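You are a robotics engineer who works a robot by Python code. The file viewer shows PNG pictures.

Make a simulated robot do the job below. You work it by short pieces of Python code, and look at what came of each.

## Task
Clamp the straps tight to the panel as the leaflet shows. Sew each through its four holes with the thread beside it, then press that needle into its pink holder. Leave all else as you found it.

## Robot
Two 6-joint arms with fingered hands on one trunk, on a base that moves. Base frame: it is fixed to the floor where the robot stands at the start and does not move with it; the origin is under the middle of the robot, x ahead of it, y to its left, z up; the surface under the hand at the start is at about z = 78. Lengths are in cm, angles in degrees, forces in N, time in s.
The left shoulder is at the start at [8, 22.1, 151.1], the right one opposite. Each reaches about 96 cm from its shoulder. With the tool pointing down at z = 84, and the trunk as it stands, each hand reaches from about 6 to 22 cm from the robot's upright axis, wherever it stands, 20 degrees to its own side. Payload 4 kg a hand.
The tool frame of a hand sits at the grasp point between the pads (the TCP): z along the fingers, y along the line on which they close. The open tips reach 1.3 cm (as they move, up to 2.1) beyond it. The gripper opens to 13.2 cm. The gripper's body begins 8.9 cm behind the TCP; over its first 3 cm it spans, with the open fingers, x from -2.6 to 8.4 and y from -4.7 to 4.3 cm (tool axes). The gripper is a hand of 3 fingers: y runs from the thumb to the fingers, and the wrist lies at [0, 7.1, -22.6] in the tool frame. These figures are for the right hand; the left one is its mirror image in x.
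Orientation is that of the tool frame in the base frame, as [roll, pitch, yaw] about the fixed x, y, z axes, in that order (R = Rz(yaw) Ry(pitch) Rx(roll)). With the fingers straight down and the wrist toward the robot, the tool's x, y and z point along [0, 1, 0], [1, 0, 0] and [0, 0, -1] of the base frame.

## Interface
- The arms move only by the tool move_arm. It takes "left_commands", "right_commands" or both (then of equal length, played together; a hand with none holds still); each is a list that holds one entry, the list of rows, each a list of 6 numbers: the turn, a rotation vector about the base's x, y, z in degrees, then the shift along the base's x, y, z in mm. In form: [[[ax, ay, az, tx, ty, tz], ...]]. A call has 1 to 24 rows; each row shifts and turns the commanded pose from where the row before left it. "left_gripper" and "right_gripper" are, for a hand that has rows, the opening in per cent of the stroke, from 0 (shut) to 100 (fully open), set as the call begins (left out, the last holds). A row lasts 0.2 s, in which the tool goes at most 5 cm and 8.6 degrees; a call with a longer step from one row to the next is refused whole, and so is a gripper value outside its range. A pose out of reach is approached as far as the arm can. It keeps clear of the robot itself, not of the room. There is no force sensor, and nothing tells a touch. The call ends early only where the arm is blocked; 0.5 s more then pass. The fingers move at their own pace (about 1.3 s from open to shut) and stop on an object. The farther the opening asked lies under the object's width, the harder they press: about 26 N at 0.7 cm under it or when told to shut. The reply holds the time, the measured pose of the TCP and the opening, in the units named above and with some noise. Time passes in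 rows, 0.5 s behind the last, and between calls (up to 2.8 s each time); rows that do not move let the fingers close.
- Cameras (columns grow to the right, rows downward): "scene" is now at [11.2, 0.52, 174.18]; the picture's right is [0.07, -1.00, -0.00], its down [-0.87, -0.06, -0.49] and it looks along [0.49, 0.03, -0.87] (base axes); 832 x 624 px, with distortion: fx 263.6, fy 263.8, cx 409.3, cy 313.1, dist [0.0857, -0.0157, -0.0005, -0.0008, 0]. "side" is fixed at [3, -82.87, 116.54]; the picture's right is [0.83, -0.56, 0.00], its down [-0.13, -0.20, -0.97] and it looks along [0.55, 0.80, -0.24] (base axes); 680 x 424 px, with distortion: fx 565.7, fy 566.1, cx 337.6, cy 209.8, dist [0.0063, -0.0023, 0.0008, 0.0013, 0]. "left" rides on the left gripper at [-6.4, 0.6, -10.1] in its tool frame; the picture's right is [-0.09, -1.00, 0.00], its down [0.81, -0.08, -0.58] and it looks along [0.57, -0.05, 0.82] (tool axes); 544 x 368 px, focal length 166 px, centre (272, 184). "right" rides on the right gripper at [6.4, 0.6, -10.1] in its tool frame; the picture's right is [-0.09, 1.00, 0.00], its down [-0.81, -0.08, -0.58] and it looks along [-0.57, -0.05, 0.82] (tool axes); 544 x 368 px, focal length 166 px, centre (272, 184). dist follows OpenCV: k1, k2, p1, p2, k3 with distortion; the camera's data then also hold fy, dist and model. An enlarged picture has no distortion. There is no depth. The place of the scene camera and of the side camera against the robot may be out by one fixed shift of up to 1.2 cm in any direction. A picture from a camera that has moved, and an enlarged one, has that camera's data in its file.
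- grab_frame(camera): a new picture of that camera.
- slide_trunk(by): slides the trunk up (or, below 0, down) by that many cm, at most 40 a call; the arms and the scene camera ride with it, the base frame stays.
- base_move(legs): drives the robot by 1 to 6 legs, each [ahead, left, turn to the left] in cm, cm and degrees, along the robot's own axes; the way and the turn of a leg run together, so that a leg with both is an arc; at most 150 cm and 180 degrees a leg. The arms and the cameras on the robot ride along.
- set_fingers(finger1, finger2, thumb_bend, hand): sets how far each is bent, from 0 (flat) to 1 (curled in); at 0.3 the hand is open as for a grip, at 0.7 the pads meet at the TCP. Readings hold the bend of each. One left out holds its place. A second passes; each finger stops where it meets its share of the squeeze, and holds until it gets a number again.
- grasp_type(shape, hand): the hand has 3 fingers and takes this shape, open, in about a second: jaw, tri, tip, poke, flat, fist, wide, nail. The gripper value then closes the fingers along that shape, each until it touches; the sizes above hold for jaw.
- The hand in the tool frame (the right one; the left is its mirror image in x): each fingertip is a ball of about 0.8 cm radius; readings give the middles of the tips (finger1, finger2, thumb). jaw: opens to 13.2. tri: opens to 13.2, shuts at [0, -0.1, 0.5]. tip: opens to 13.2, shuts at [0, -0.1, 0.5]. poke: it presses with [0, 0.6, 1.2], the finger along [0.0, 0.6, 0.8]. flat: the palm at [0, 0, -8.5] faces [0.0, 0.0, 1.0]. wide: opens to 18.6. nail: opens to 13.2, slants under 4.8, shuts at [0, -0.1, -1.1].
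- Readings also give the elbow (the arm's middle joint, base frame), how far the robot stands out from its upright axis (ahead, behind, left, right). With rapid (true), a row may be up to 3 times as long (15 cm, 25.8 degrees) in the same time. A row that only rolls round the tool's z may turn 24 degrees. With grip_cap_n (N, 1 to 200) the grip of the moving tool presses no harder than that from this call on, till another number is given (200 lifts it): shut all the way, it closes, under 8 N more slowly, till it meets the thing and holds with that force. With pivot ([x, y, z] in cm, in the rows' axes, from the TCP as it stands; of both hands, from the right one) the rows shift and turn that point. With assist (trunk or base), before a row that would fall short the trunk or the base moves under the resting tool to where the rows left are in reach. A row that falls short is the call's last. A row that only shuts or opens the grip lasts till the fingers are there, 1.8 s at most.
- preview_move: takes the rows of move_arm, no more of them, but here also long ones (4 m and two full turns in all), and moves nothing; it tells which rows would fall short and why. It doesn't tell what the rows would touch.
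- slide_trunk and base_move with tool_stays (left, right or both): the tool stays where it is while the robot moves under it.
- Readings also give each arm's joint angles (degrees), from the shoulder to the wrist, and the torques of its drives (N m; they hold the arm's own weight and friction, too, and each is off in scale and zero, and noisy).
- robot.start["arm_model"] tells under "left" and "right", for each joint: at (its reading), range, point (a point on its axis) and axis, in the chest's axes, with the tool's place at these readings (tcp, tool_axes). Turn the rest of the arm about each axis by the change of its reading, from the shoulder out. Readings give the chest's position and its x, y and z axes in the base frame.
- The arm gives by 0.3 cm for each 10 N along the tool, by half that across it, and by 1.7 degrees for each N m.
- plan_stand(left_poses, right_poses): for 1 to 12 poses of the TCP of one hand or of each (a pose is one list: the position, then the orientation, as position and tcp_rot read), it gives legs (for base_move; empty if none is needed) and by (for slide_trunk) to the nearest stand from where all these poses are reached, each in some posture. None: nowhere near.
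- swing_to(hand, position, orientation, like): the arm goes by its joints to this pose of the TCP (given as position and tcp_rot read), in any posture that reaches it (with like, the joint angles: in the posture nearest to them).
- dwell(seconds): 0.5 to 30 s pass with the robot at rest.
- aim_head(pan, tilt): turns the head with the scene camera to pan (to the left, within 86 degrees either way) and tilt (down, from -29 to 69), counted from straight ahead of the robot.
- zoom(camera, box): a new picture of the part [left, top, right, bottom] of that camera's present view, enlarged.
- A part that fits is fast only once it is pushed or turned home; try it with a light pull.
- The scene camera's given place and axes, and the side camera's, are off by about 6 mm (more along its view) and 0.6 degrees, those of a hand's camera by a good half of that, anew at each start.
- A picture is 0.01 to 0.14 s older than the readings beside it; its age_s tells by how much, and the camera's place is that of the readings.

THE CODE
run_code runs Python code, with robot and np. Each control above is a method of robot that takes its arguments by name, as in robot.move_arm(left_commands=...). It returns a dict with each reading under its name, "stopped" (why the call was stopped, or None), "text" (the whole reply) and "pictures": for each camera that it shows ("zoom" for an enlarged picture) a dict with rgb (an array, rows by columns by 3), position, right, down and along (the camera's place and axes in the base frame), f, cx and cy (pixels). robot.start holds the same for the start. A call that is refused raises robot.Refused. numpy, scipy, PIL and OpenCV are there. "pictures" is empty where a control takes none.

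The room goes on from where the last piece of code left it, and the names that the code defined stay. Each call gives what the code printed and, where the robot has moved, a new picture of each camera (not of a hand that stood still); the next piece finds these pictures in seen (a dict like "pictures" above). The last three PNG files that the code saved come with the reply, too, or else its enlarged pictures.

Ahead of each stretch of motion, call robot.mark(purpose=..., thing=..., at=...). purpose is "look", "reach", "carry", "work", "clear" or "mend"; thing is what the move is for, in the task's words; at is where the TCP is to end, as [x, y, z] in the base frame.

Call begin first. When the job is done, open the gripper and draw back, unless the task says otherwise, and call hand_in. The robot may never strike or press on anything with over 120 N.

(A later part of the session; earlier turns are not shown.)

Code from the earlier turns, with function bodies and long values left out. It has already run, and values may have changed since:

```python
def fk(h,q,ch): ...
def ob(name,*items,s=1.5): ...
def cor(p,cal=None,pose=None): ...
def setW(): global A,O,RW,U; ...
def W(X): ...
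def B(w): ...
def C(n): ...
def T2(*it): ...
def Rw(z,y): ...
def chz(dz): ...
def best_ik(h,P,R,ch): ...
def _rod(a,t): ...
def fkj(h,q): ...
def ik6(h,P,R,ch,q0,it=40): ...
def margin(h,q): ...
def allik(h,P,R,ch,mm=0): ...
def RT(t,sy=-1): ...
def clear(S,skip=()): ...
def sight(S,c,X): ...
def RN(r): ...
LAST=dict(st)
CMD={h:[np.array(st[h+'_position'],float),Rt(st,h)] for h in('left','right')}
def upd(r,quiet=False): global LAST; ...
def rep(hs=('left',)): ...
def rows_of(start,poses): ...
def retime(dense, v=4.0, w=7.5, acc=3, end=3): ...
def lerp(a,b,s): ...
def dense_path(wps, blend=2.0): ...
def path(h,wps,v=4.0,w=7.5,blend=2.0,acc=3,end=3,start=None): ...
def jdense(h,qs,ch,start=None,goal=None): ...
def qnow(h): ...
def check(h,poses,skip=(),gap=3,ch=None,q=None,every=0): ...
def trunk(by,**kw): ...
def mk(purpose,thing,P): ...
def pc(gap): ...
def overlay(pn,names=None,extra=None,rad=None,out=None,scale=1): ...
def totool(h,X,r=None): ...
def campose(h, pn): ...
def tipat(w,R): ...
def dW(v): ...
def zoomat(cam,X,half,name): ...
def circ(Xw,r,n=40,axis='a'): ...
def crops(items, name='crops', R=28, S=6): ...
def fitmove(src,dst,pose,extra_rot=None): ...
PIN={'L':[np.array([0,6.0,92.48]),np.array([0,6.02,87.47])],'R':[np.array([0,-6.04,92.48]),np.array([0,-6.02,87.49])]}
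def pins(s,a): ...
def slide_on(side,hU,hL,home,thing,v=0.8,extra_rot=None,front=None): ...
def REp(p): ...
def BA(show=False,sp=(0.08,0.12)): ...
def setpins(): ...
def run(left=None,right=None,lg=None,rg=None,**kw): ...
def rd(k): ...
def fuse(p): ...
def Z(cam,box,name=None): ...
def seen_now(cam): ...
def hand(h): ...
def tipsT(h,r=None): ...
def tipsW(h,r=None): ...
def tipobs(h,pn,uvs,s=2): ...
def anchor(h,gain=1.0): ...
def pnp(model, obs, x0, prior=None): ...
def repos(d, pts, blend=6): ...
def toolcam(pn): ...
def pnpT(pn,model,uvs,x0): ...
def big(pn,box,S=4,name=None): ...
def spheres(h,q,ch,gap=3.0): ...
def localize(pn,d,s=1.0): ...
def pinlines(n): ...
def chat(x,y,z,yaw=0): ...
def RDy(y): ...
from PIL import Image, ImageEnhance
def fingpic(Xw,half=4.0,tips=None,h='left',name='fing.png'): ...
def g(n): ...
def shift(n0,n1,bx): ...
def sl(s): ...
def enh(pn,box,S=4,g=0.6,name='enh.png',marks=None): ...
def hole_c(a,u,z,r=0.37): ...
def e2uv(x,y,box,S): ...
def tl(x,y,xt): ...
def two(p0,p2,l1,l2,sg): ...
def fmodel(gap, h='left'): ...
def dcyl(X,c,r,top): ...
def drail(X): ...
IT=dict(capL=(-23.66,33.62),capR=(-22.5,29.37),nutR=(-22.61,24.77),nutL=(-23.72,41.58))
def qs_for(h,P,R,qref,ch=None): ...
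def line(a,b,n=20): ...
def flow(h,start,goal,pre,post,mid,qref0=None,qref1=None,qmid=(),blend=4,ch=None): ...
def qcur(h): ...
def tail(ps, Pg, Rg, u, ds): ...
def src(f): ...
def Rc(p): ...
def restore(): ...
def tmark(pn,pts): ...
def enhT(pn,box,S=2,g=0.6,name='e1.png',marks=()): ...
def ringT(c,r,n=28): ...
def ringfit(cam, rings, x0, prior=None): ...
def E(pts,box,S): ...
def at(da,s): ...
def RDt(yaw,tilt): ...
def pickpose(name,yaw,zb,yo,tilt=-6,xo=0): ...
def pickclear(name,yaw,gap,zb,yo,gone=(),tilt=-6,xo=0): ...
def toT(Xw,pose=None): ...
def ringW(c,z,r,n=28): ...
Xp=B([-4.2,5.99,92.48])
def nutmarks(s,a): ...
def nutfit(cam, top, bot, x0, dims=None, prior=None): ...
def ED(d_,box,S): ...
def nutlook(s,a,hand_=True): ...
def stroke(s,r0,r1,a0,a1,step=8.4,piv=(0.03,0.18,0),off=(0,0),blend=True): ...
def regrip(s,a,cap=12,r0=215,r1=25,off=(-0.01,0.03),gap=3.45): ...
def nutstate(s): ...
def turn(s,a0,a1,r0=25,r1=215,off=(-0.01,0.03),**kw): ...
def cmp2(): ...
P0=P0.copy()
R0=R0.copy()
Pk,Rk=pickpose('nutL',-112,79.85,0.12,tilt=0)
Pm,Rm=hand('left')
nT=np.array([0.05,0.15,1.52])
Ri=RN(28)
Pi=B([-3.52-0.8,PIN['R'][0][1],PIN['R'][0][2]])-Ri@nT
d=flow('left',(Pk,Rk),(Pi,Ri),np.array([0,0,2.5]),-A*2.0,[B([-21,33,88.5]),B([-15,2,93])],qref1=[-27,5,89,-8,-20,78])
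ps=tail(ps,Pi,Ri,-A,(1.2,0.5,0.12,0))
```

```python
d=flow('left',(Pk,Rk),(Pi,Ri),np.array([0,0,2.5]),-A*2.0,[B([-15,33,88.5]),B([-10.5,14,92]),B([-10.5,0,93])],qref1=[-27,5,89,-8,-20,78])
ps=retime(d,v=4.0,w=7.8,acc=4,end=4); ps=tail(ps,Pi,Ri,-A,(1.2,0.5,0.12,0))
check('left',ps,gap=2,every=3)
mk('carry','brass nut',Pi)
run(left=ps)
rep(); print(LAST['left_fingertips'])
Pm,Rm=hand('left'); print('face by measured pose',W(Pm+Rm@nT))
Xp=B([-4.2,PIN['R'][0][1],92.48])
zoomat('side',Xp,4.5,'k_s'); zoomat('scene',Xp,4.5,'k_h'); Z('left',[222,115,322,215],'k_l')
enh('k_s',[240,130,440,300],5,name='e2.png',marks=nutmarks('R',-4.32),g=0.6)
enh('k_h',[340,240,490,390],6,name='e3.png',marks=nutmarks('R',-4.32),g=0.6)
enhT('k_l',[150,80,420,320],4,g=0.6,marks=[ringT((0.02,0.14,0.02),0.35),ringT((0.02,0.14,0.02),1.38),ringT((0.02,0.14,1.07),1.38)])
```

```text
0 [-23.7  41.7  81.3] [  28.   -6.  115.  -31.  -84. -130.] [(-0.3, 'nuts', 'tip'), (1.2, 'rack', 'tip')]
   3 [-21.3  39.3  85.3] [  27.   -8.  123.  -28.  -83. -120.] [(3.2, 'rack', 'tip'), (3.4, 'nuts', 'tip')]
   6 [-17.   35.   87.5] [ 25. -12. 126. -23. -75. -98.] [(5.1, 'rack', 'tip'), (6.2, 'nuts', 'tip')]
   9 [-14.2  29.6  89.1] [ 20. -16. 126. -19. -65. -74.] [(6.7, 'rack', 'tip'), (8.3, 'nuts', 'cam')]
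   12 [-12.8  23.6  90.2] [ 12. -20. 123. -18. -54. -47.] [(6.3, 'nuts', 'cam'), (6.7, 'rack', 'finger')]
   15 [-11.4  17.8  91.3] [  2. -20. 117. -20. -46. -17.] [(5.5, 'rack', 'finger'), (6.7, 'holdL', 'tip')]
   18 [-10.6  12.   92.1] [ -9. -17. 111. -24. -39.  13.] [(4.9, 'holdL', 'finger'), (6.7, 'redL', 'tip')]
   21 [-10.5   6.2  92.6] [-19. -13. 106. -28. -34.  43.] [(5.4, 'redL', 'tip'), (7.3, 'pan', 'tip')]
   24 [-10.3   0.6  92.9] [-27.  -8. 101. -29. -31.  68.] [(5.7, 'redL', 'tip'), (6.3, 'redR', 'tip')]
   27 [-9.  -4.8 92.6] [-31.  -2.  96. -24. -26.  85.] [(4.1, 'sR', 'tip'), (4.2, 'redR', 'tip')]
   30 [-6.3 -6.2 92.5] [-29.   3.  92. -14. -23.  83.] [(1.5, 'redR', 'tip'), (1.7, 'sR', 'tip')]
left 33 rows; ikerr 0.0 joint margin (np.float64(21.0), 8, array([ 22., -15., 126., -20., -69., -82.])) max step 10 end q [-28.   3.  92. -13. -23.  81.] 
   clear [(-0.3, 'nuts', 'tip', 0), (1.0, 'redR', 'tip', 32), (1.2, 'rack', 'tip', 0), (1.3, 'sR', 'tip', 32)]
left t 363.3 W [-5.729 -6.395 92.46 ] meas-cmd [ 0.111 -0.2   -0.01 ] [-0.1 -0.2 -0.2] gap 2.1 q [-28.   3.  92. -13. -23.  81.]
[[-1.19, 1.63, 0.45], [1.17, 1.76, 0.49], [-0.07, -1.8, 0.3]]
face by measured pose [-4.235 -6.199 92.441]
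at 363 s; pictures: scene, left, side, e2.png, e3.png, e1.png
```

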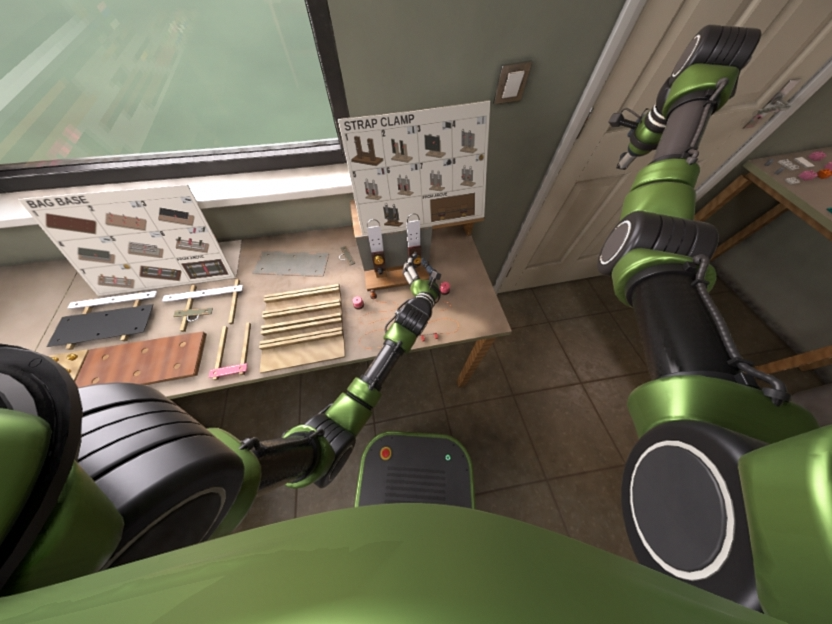

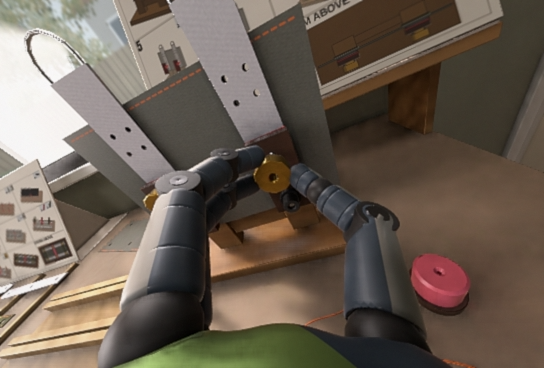

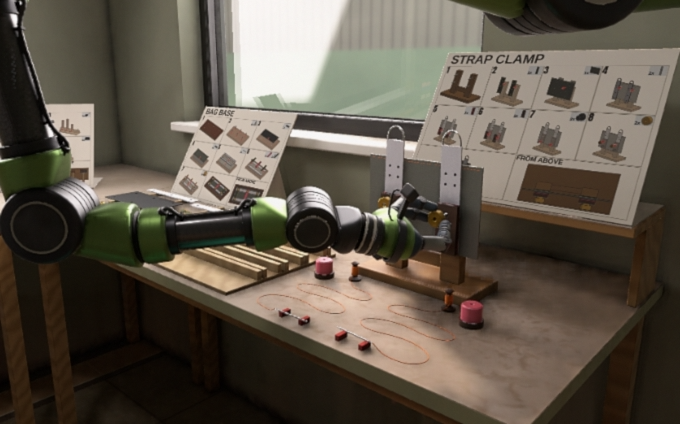

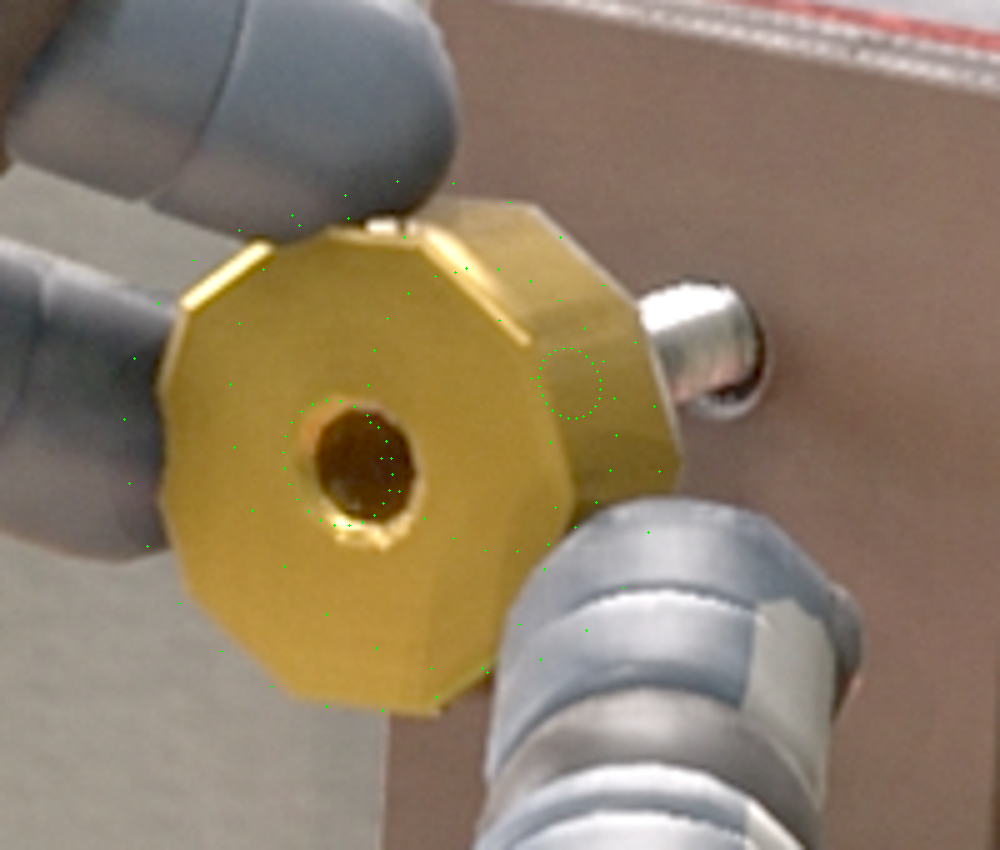

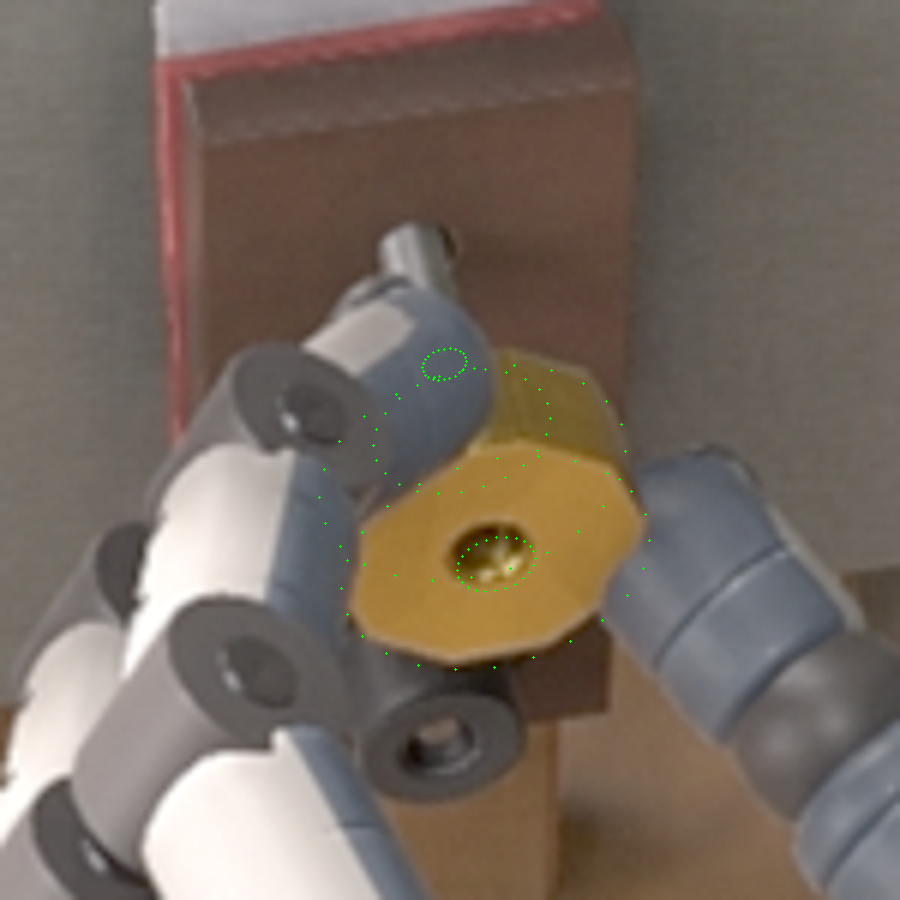

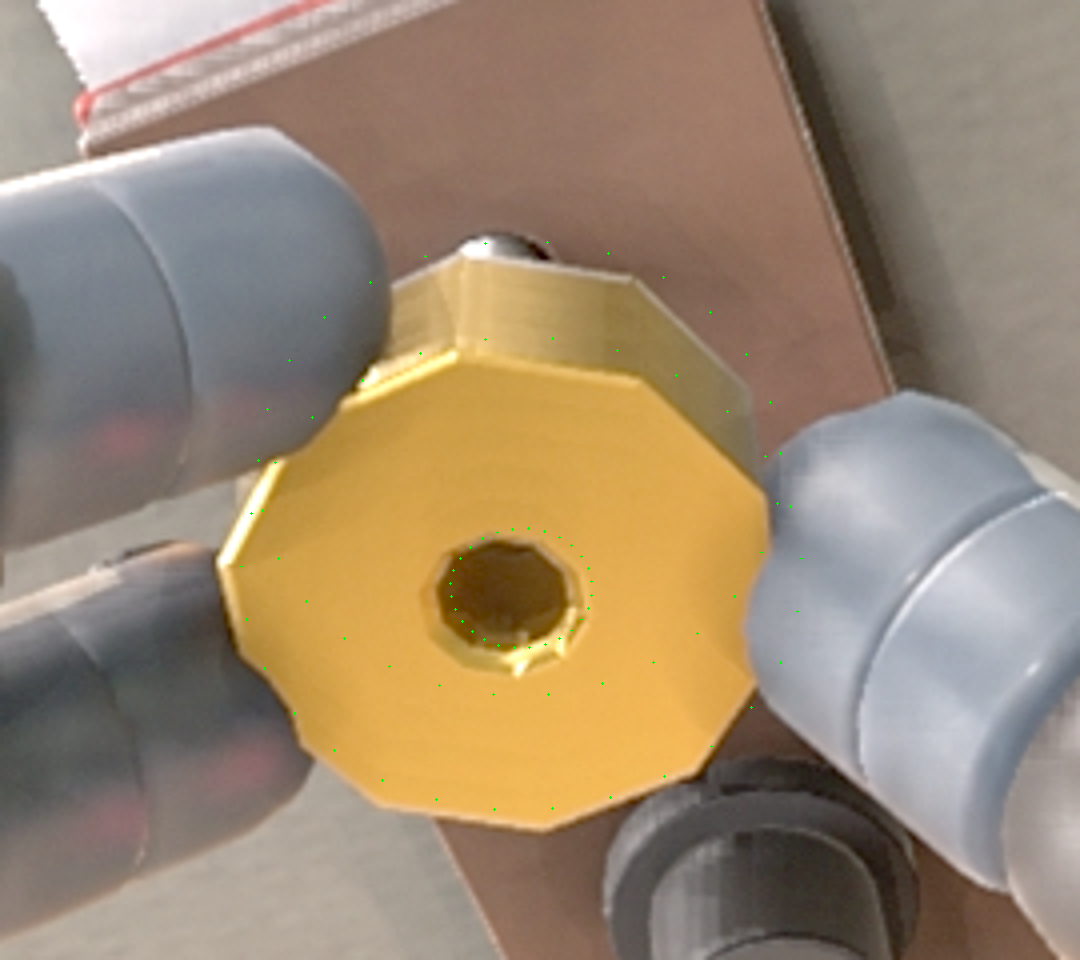

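```python
tc=toolcam('k_l'); bx=[150,80]
t1=ED({0:(457,347),1:(640,375),2:(768,497),4:(703,768),5:(548,830),6:(383,805),8:(217,562)},bx,4); b1=ED({0:(463,255),1:(637,278),2:(750,392)},bx,4)
c0,ax=nutfit(tc,t1,b1,[0,0.14,0.05,0,0,175],dims=(1.405,1.05))
top,e=T2(('k_s',e2uv(362+1,470,[240,130],5)),('k_h',e2uv(491,556,[340,240],6)))
face=top+1.5*(RW.T@Rm@ax); print(top,e,face)
corr=np.array([0,PIN['R'][0][1]-face[1],PIN['R'][0][2]-face[2]]); print(corr)
P0,R0=CMD['left']; P0=P0.copy(); R0=R0.copy()
P1=P0+dW(corr); dd=-3.0-face[0]
ps=[(P1+A*d_,R0) for d_ in (0.2,0.45,0.7,0.95,dd)]
mk('carry','brass nut',ps[-1][0])
run(left=ps)
rep(); print(LAST['left_fingertips'],LAST['left_joint torques'])
nutlook('R',-2.95)
```

```text
[  0.052   0.222  -0.078   1.604   0.559 165.059] res 1.09
[-5.664 -6.049 92.405] [0.025 0.025] [-4.165 -6.088 92.378]
[0.    0.048 0.118]
left t 364.6 W [-4.621 -6.163 92.51 ] meas-cmd [ 0.054 -0.015 -0.078] [-0.1 -0.3 -0.3] gap 2.1 q [-27.   4.  91. -10. -22.  79.]
[[-1.19, 1.63, 0.45], [1.18, 1.83, 0.43], [-0.07, -1.8, 0.3]] [4.99, 10.39, 0.92, 9.86, -0.38, 0.97, -0.31]
at 365 s; pictures: scene, left, side, e2.png, e3.png, e1.png
```

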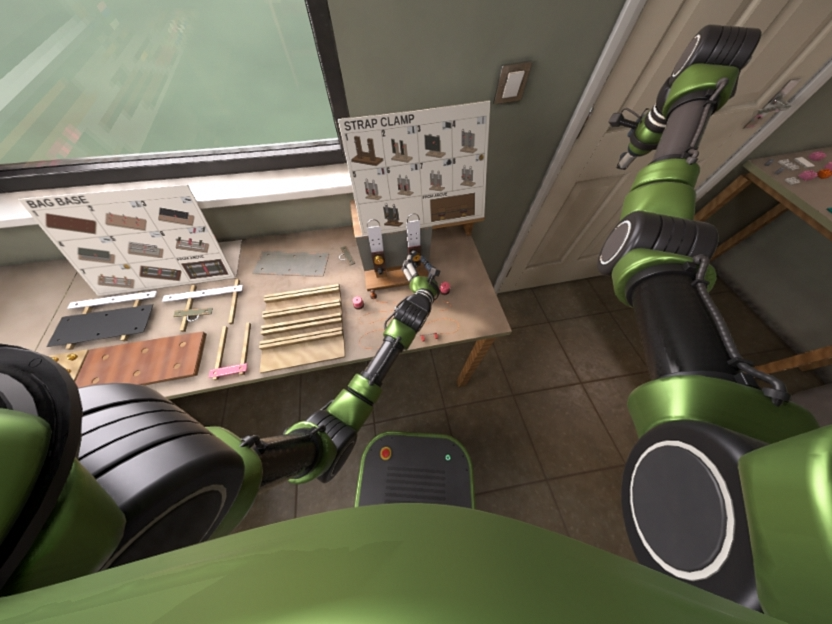

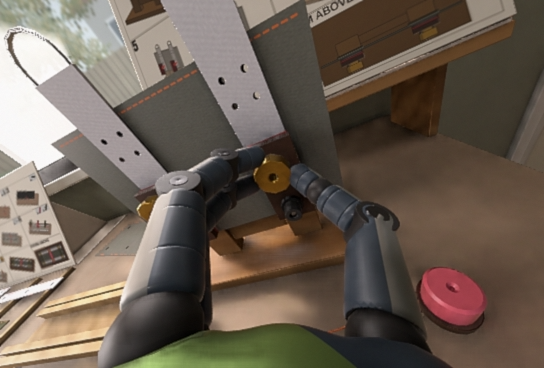

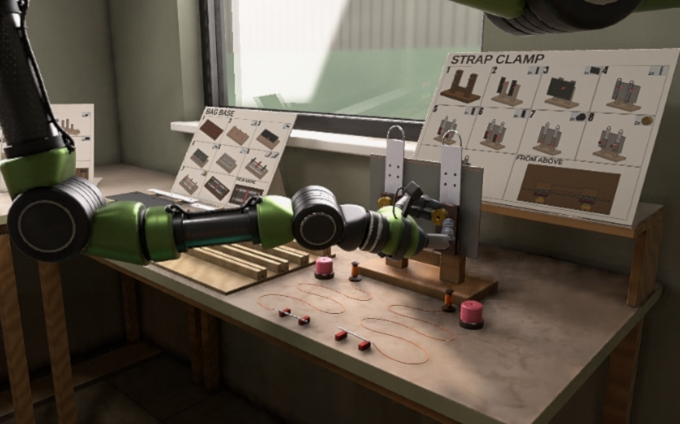

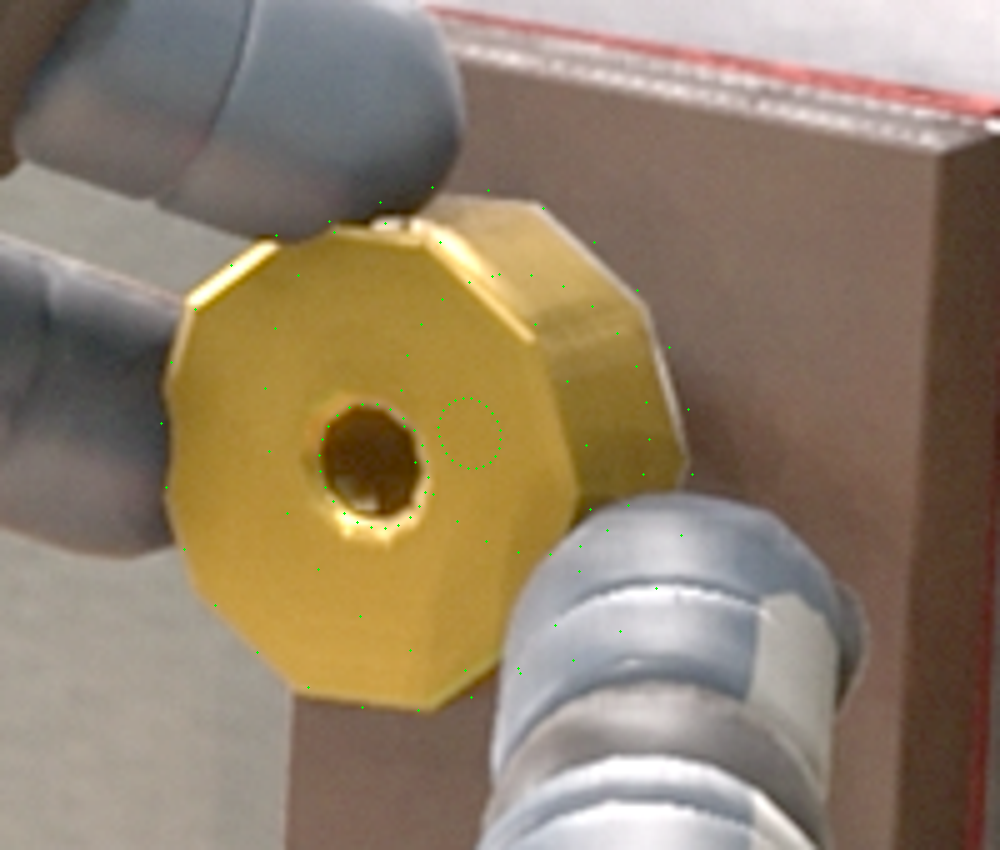

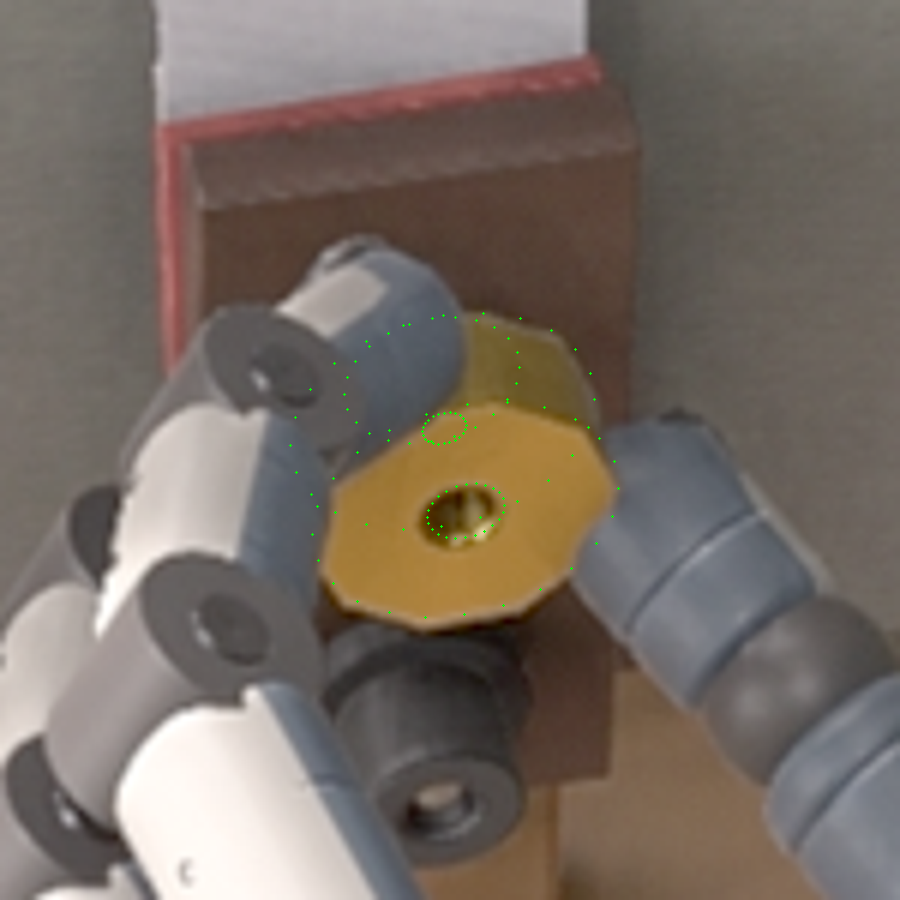

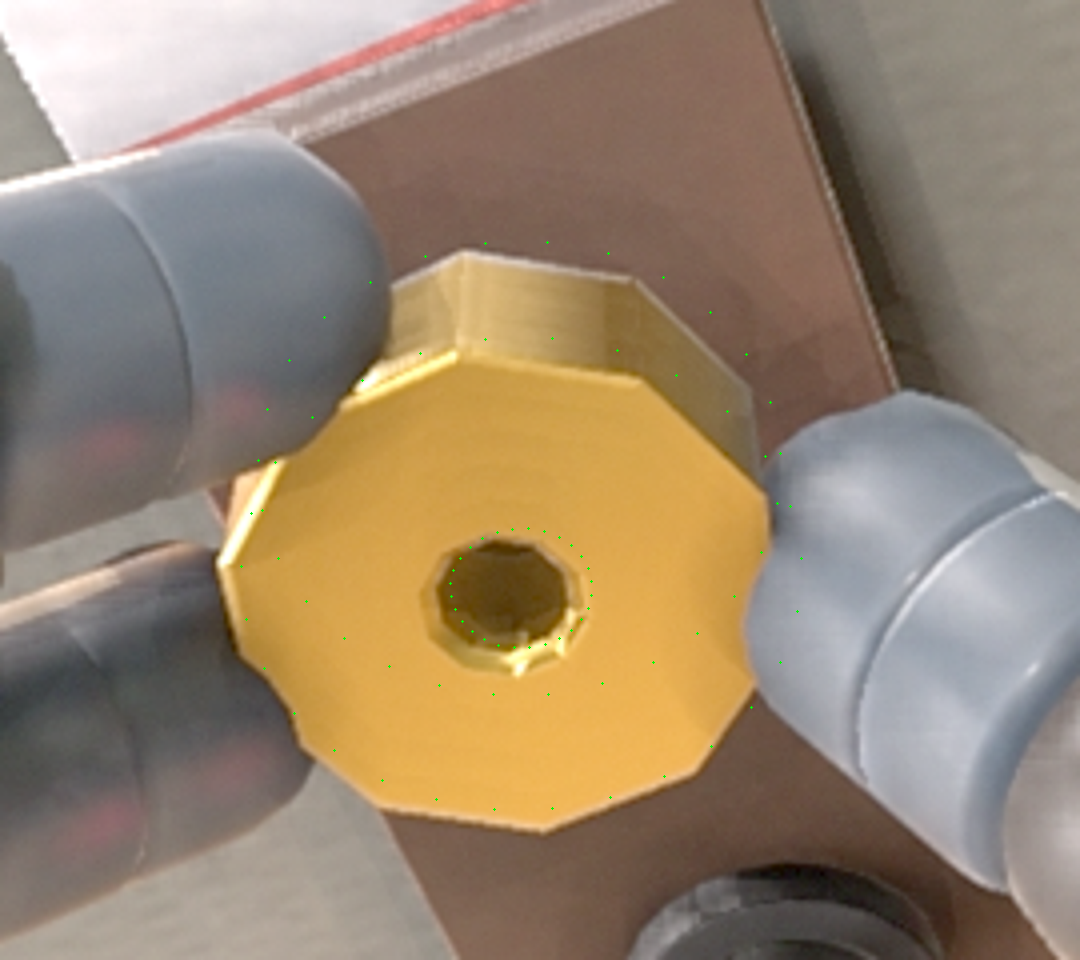

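```python
P0,R0=CMD['left']; P0=P0.copy(); R0=R0.copy()
ps=[(P0+A*d_+dW(np.array([0,-0.02,-0.02])),R0) for d_ in (0.25,0.5,0.75,0.97)]
mk('work','brass nut',ps[-1][0])
run(left=ps); rep()
nutstate('R'); enh('k_s',[260,120,460,290],5,name='e3.png',marks=nutmarks('R',-2.1),g=0.6)
a0=W(CMD['left'][0])[0]; print(a0,W(CMD['left'][0]+R0@np.array([0.03,0.18,0])))
OFF=(0.0,0.04)
turn('R',a0,a0,r0=28,r1=218,off=OFF)
nutstate('R'); enh('k_s',[260,120,460,290],5,name='e2.png',marks=nutmarks('R',-2.1),g=0.6); enhT('k_l',[150,80,420,320],4,g=0.6); cmp2()
```

```text
left t 365.9 W [-3.888 -6.404 92.48 ] meas-cmd [-0.183 -0.237 -0.088] [-0.1 -0.3 -0.3] gap 2.16 q [-26.   5.  90.  -9. -22.  77.]
-3.705006038264664 [-3.705 -5.995 92.626]
left t 371.3 W [-3.839 -5.871 92.49 ] meas-cmd [-0.134  0.009 -0.133] [-0.3  0.2  0.2] gap 2.07 q [ -37.   22.   54. -114.  -91.  -15.]
[[-1.17, 1.58, 0.36], [1.18, 1.83, 0.43], [-0.03, -1.92, 0.51]] [3.21, 17.73, 0.78, 9.05, -1.93, 0.31, 0.35]
at 371 s; pictures: scene, left, side, e2.png, e1.png, cmp.png
```

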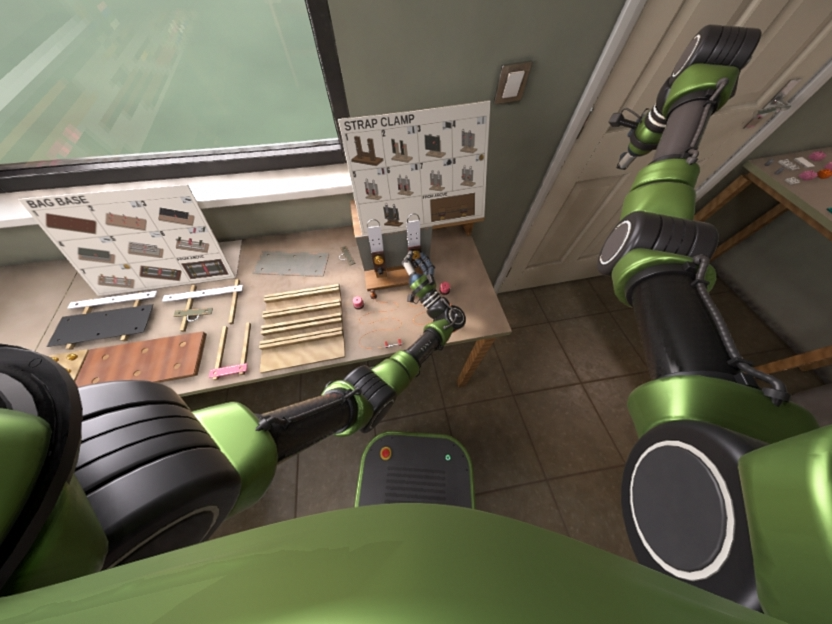

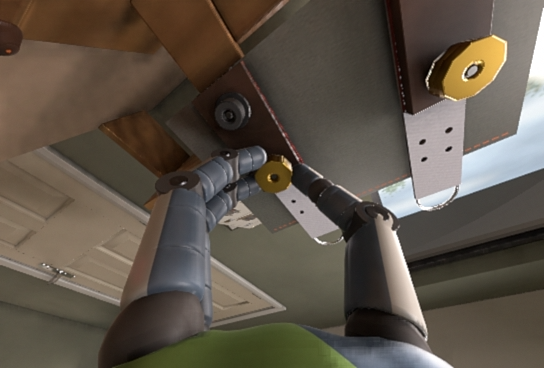

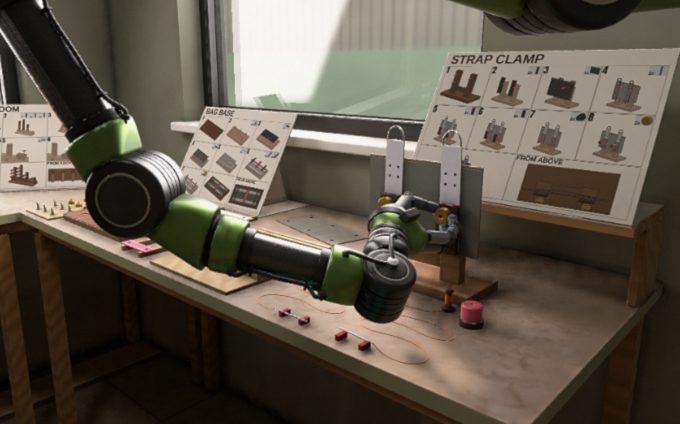

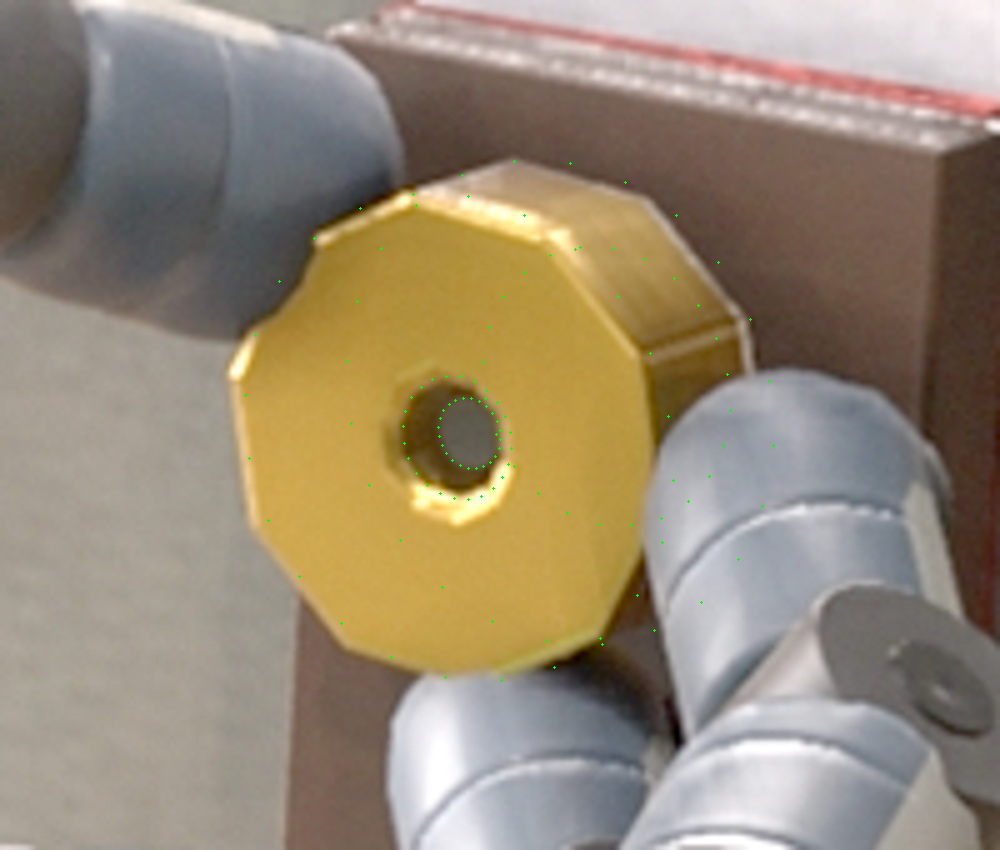

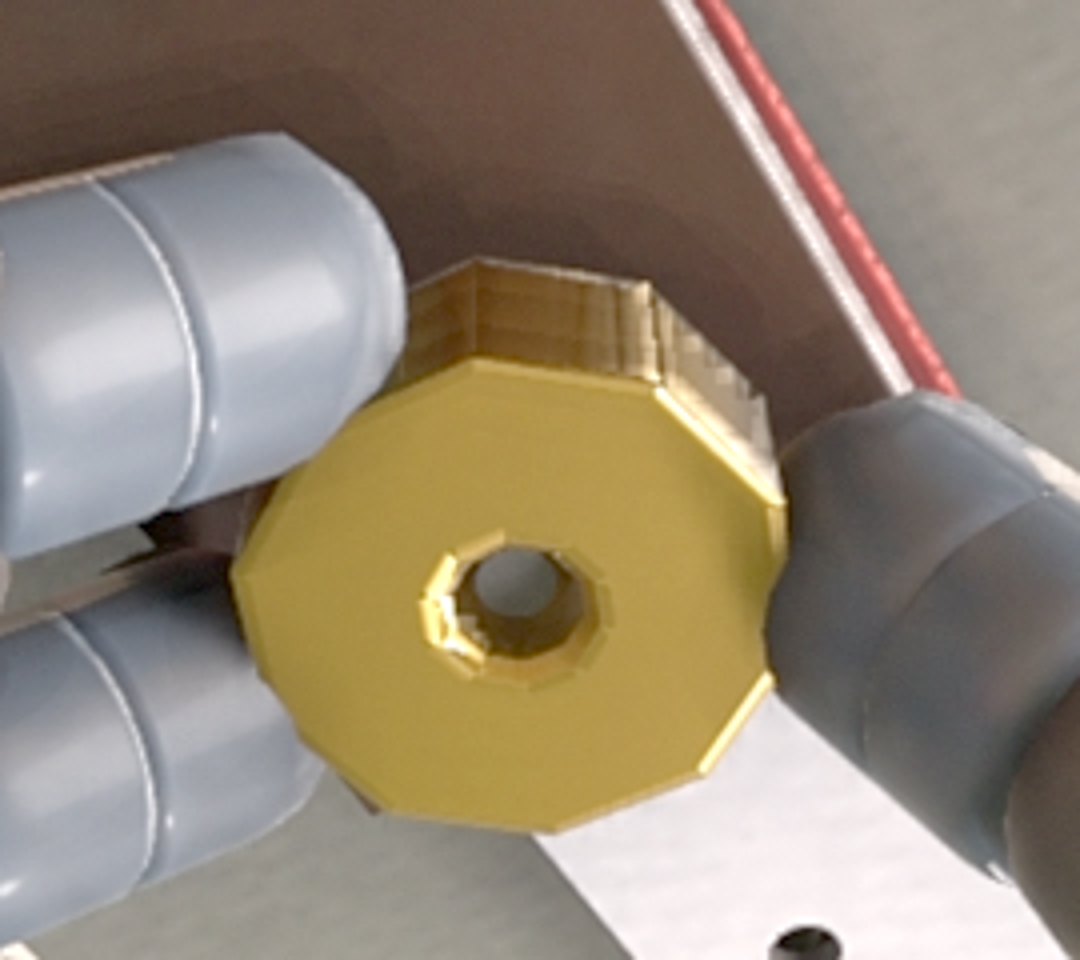

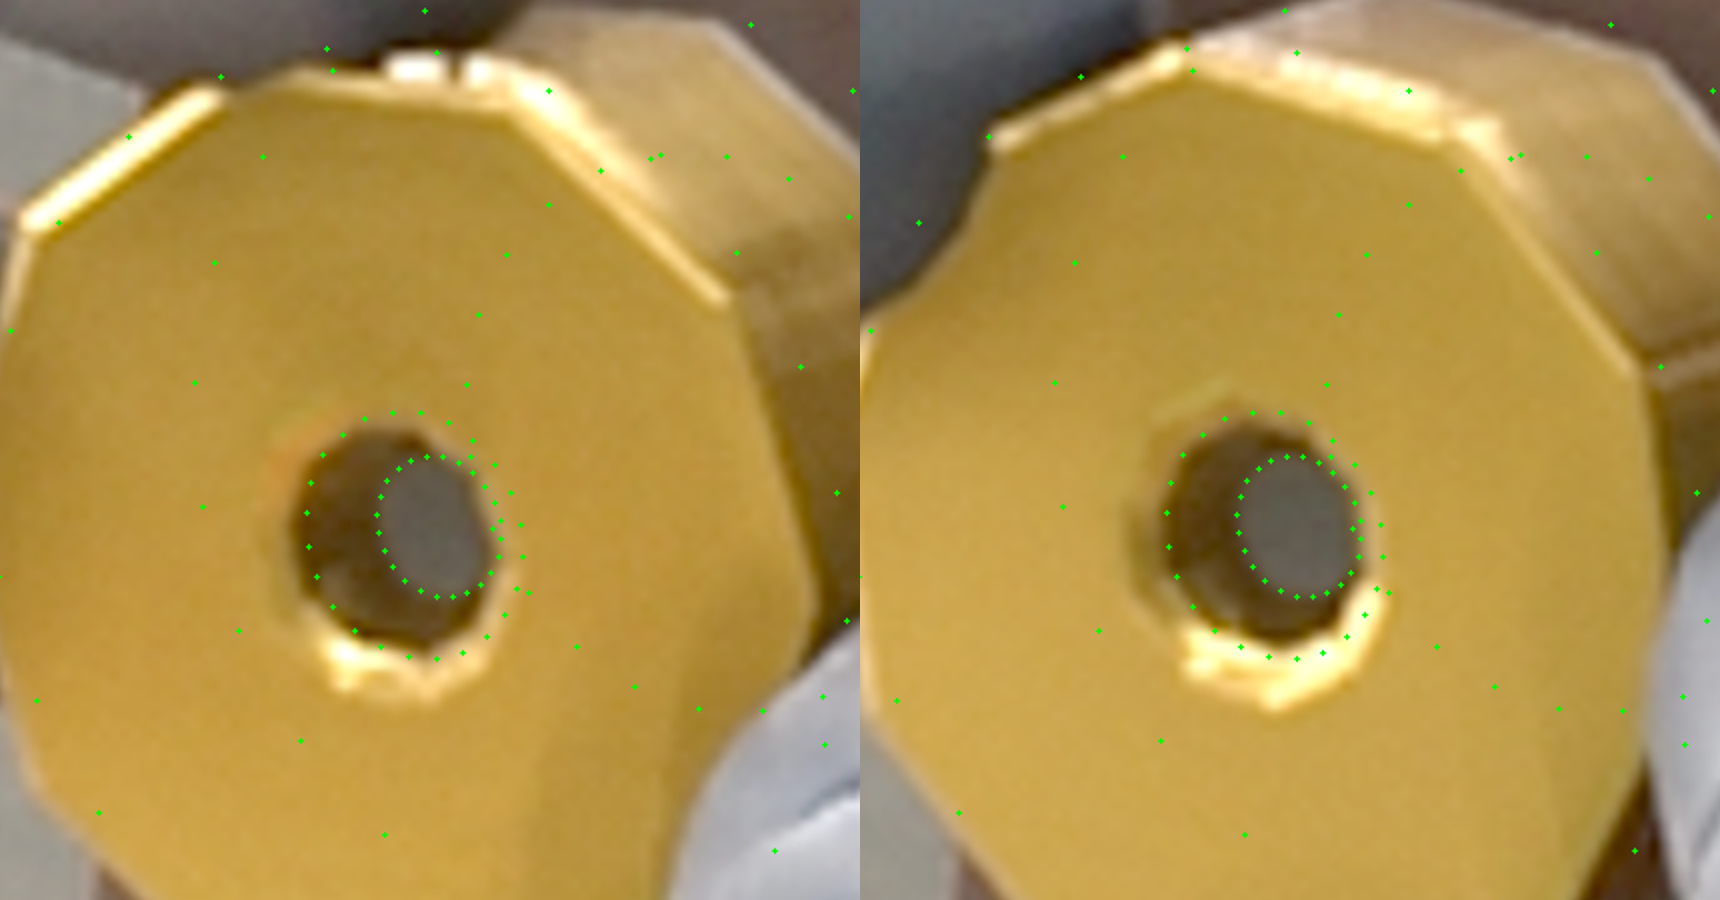

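```python
OFF=(0.03,0.06)
tiles=[]
for k,(a_r,a_t) in enumerate([(-3.8,-3.74),(-3.76,-3.7),(-3.72,-3.66),(-3.68,-3.62)]):
    regrip('R',a_r,cap=16,r0=218,r1=24,off=OFF)
    assert 1.8<LAST['left_finger_gap']<2.4
    turn('R',a_r,a_t,r0=24,r1=218,off=OFF)
    nutstate('R'); im=enh('k_s',[260,120,460,290],5,name='e2.png',marks=nutmarks('R',-2.1),g=0.6); tiles.append(im.crop((200,100,1000,700)))
    if LAST['left_joint torques'][6]<-0.2: break
o=Image.new('RGB',(1600,1200))
for i,t_ in enumerate(tiles): o.paste(t_,((i%2)*800,(i//2)*600))
enhT('k_l',[150,80,420,320],4,g=0.6); o.save('cmp.png')
```

```text
left t 382.5 W [-3.72  -5.889 92.47 ] meas-cmd [ 0.02  -0.04  -0.173] [0.1 0.1 0.3] gap 1.77 q [ -37.   22.   54. -114.  -90.  -16.]
[[-1.24, 1.63, 0.53], [1.13, 1.72, 0.42], [0.0, -1.85, 0.45]] [3.89, 16.77, 0.64, 9.89, -2.18, -0.16, 0.47]
left t 395.3 W [-3.572 -5.916 92.68 ] meas-cmd [ 0.128 -0.066  0.037] [-0.   0.1  0.3] gap 1.98 q [ -37.   22.   54. -114.  -90.  -15.]
[[-1.24, 1.65, 0.48], [1.23, 1.53, 0.51], [0.01, -1.7, 0.36]] [4.18, 17.84, 0.82, 10.51, -2.53, -0.47, 0.47]
left t 407.3 W [-3.57  -5.947 92.61 ] meas-cmd [ 0.09  -0.098 -0.033] [-0.1  0.2  0.3] gap 1.98 q [ -37.   22.   54. -114.  -90.  -16.]
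[[-1.25, 1.55, 0.5], [1.21, 1.62, 0.46], [0.0, -1.72, 0.29]] [4.65, 20.1, 0.54, 11.93, -3.24, -0.6, 0.75]
left t 419.7 W [-3.566 -5.763 92.6  ] meas-cmd [ 0.054  0.087 -0.043] [0.2 0.4 0.4] gap 1.93 q [ -37.   22.   54. -114.  -90.  -16.]
[[-1.27, 1.46, 0.53], [1.31, 1.72, 0.52], [0.05, -1.74, 0.3]] [4.34, 22.57, 0.69, 13.47, -4.07, -1.01, 1.1]
at 420 s; pictures: scene, side, e2.png, e1.png, cmp.png
```

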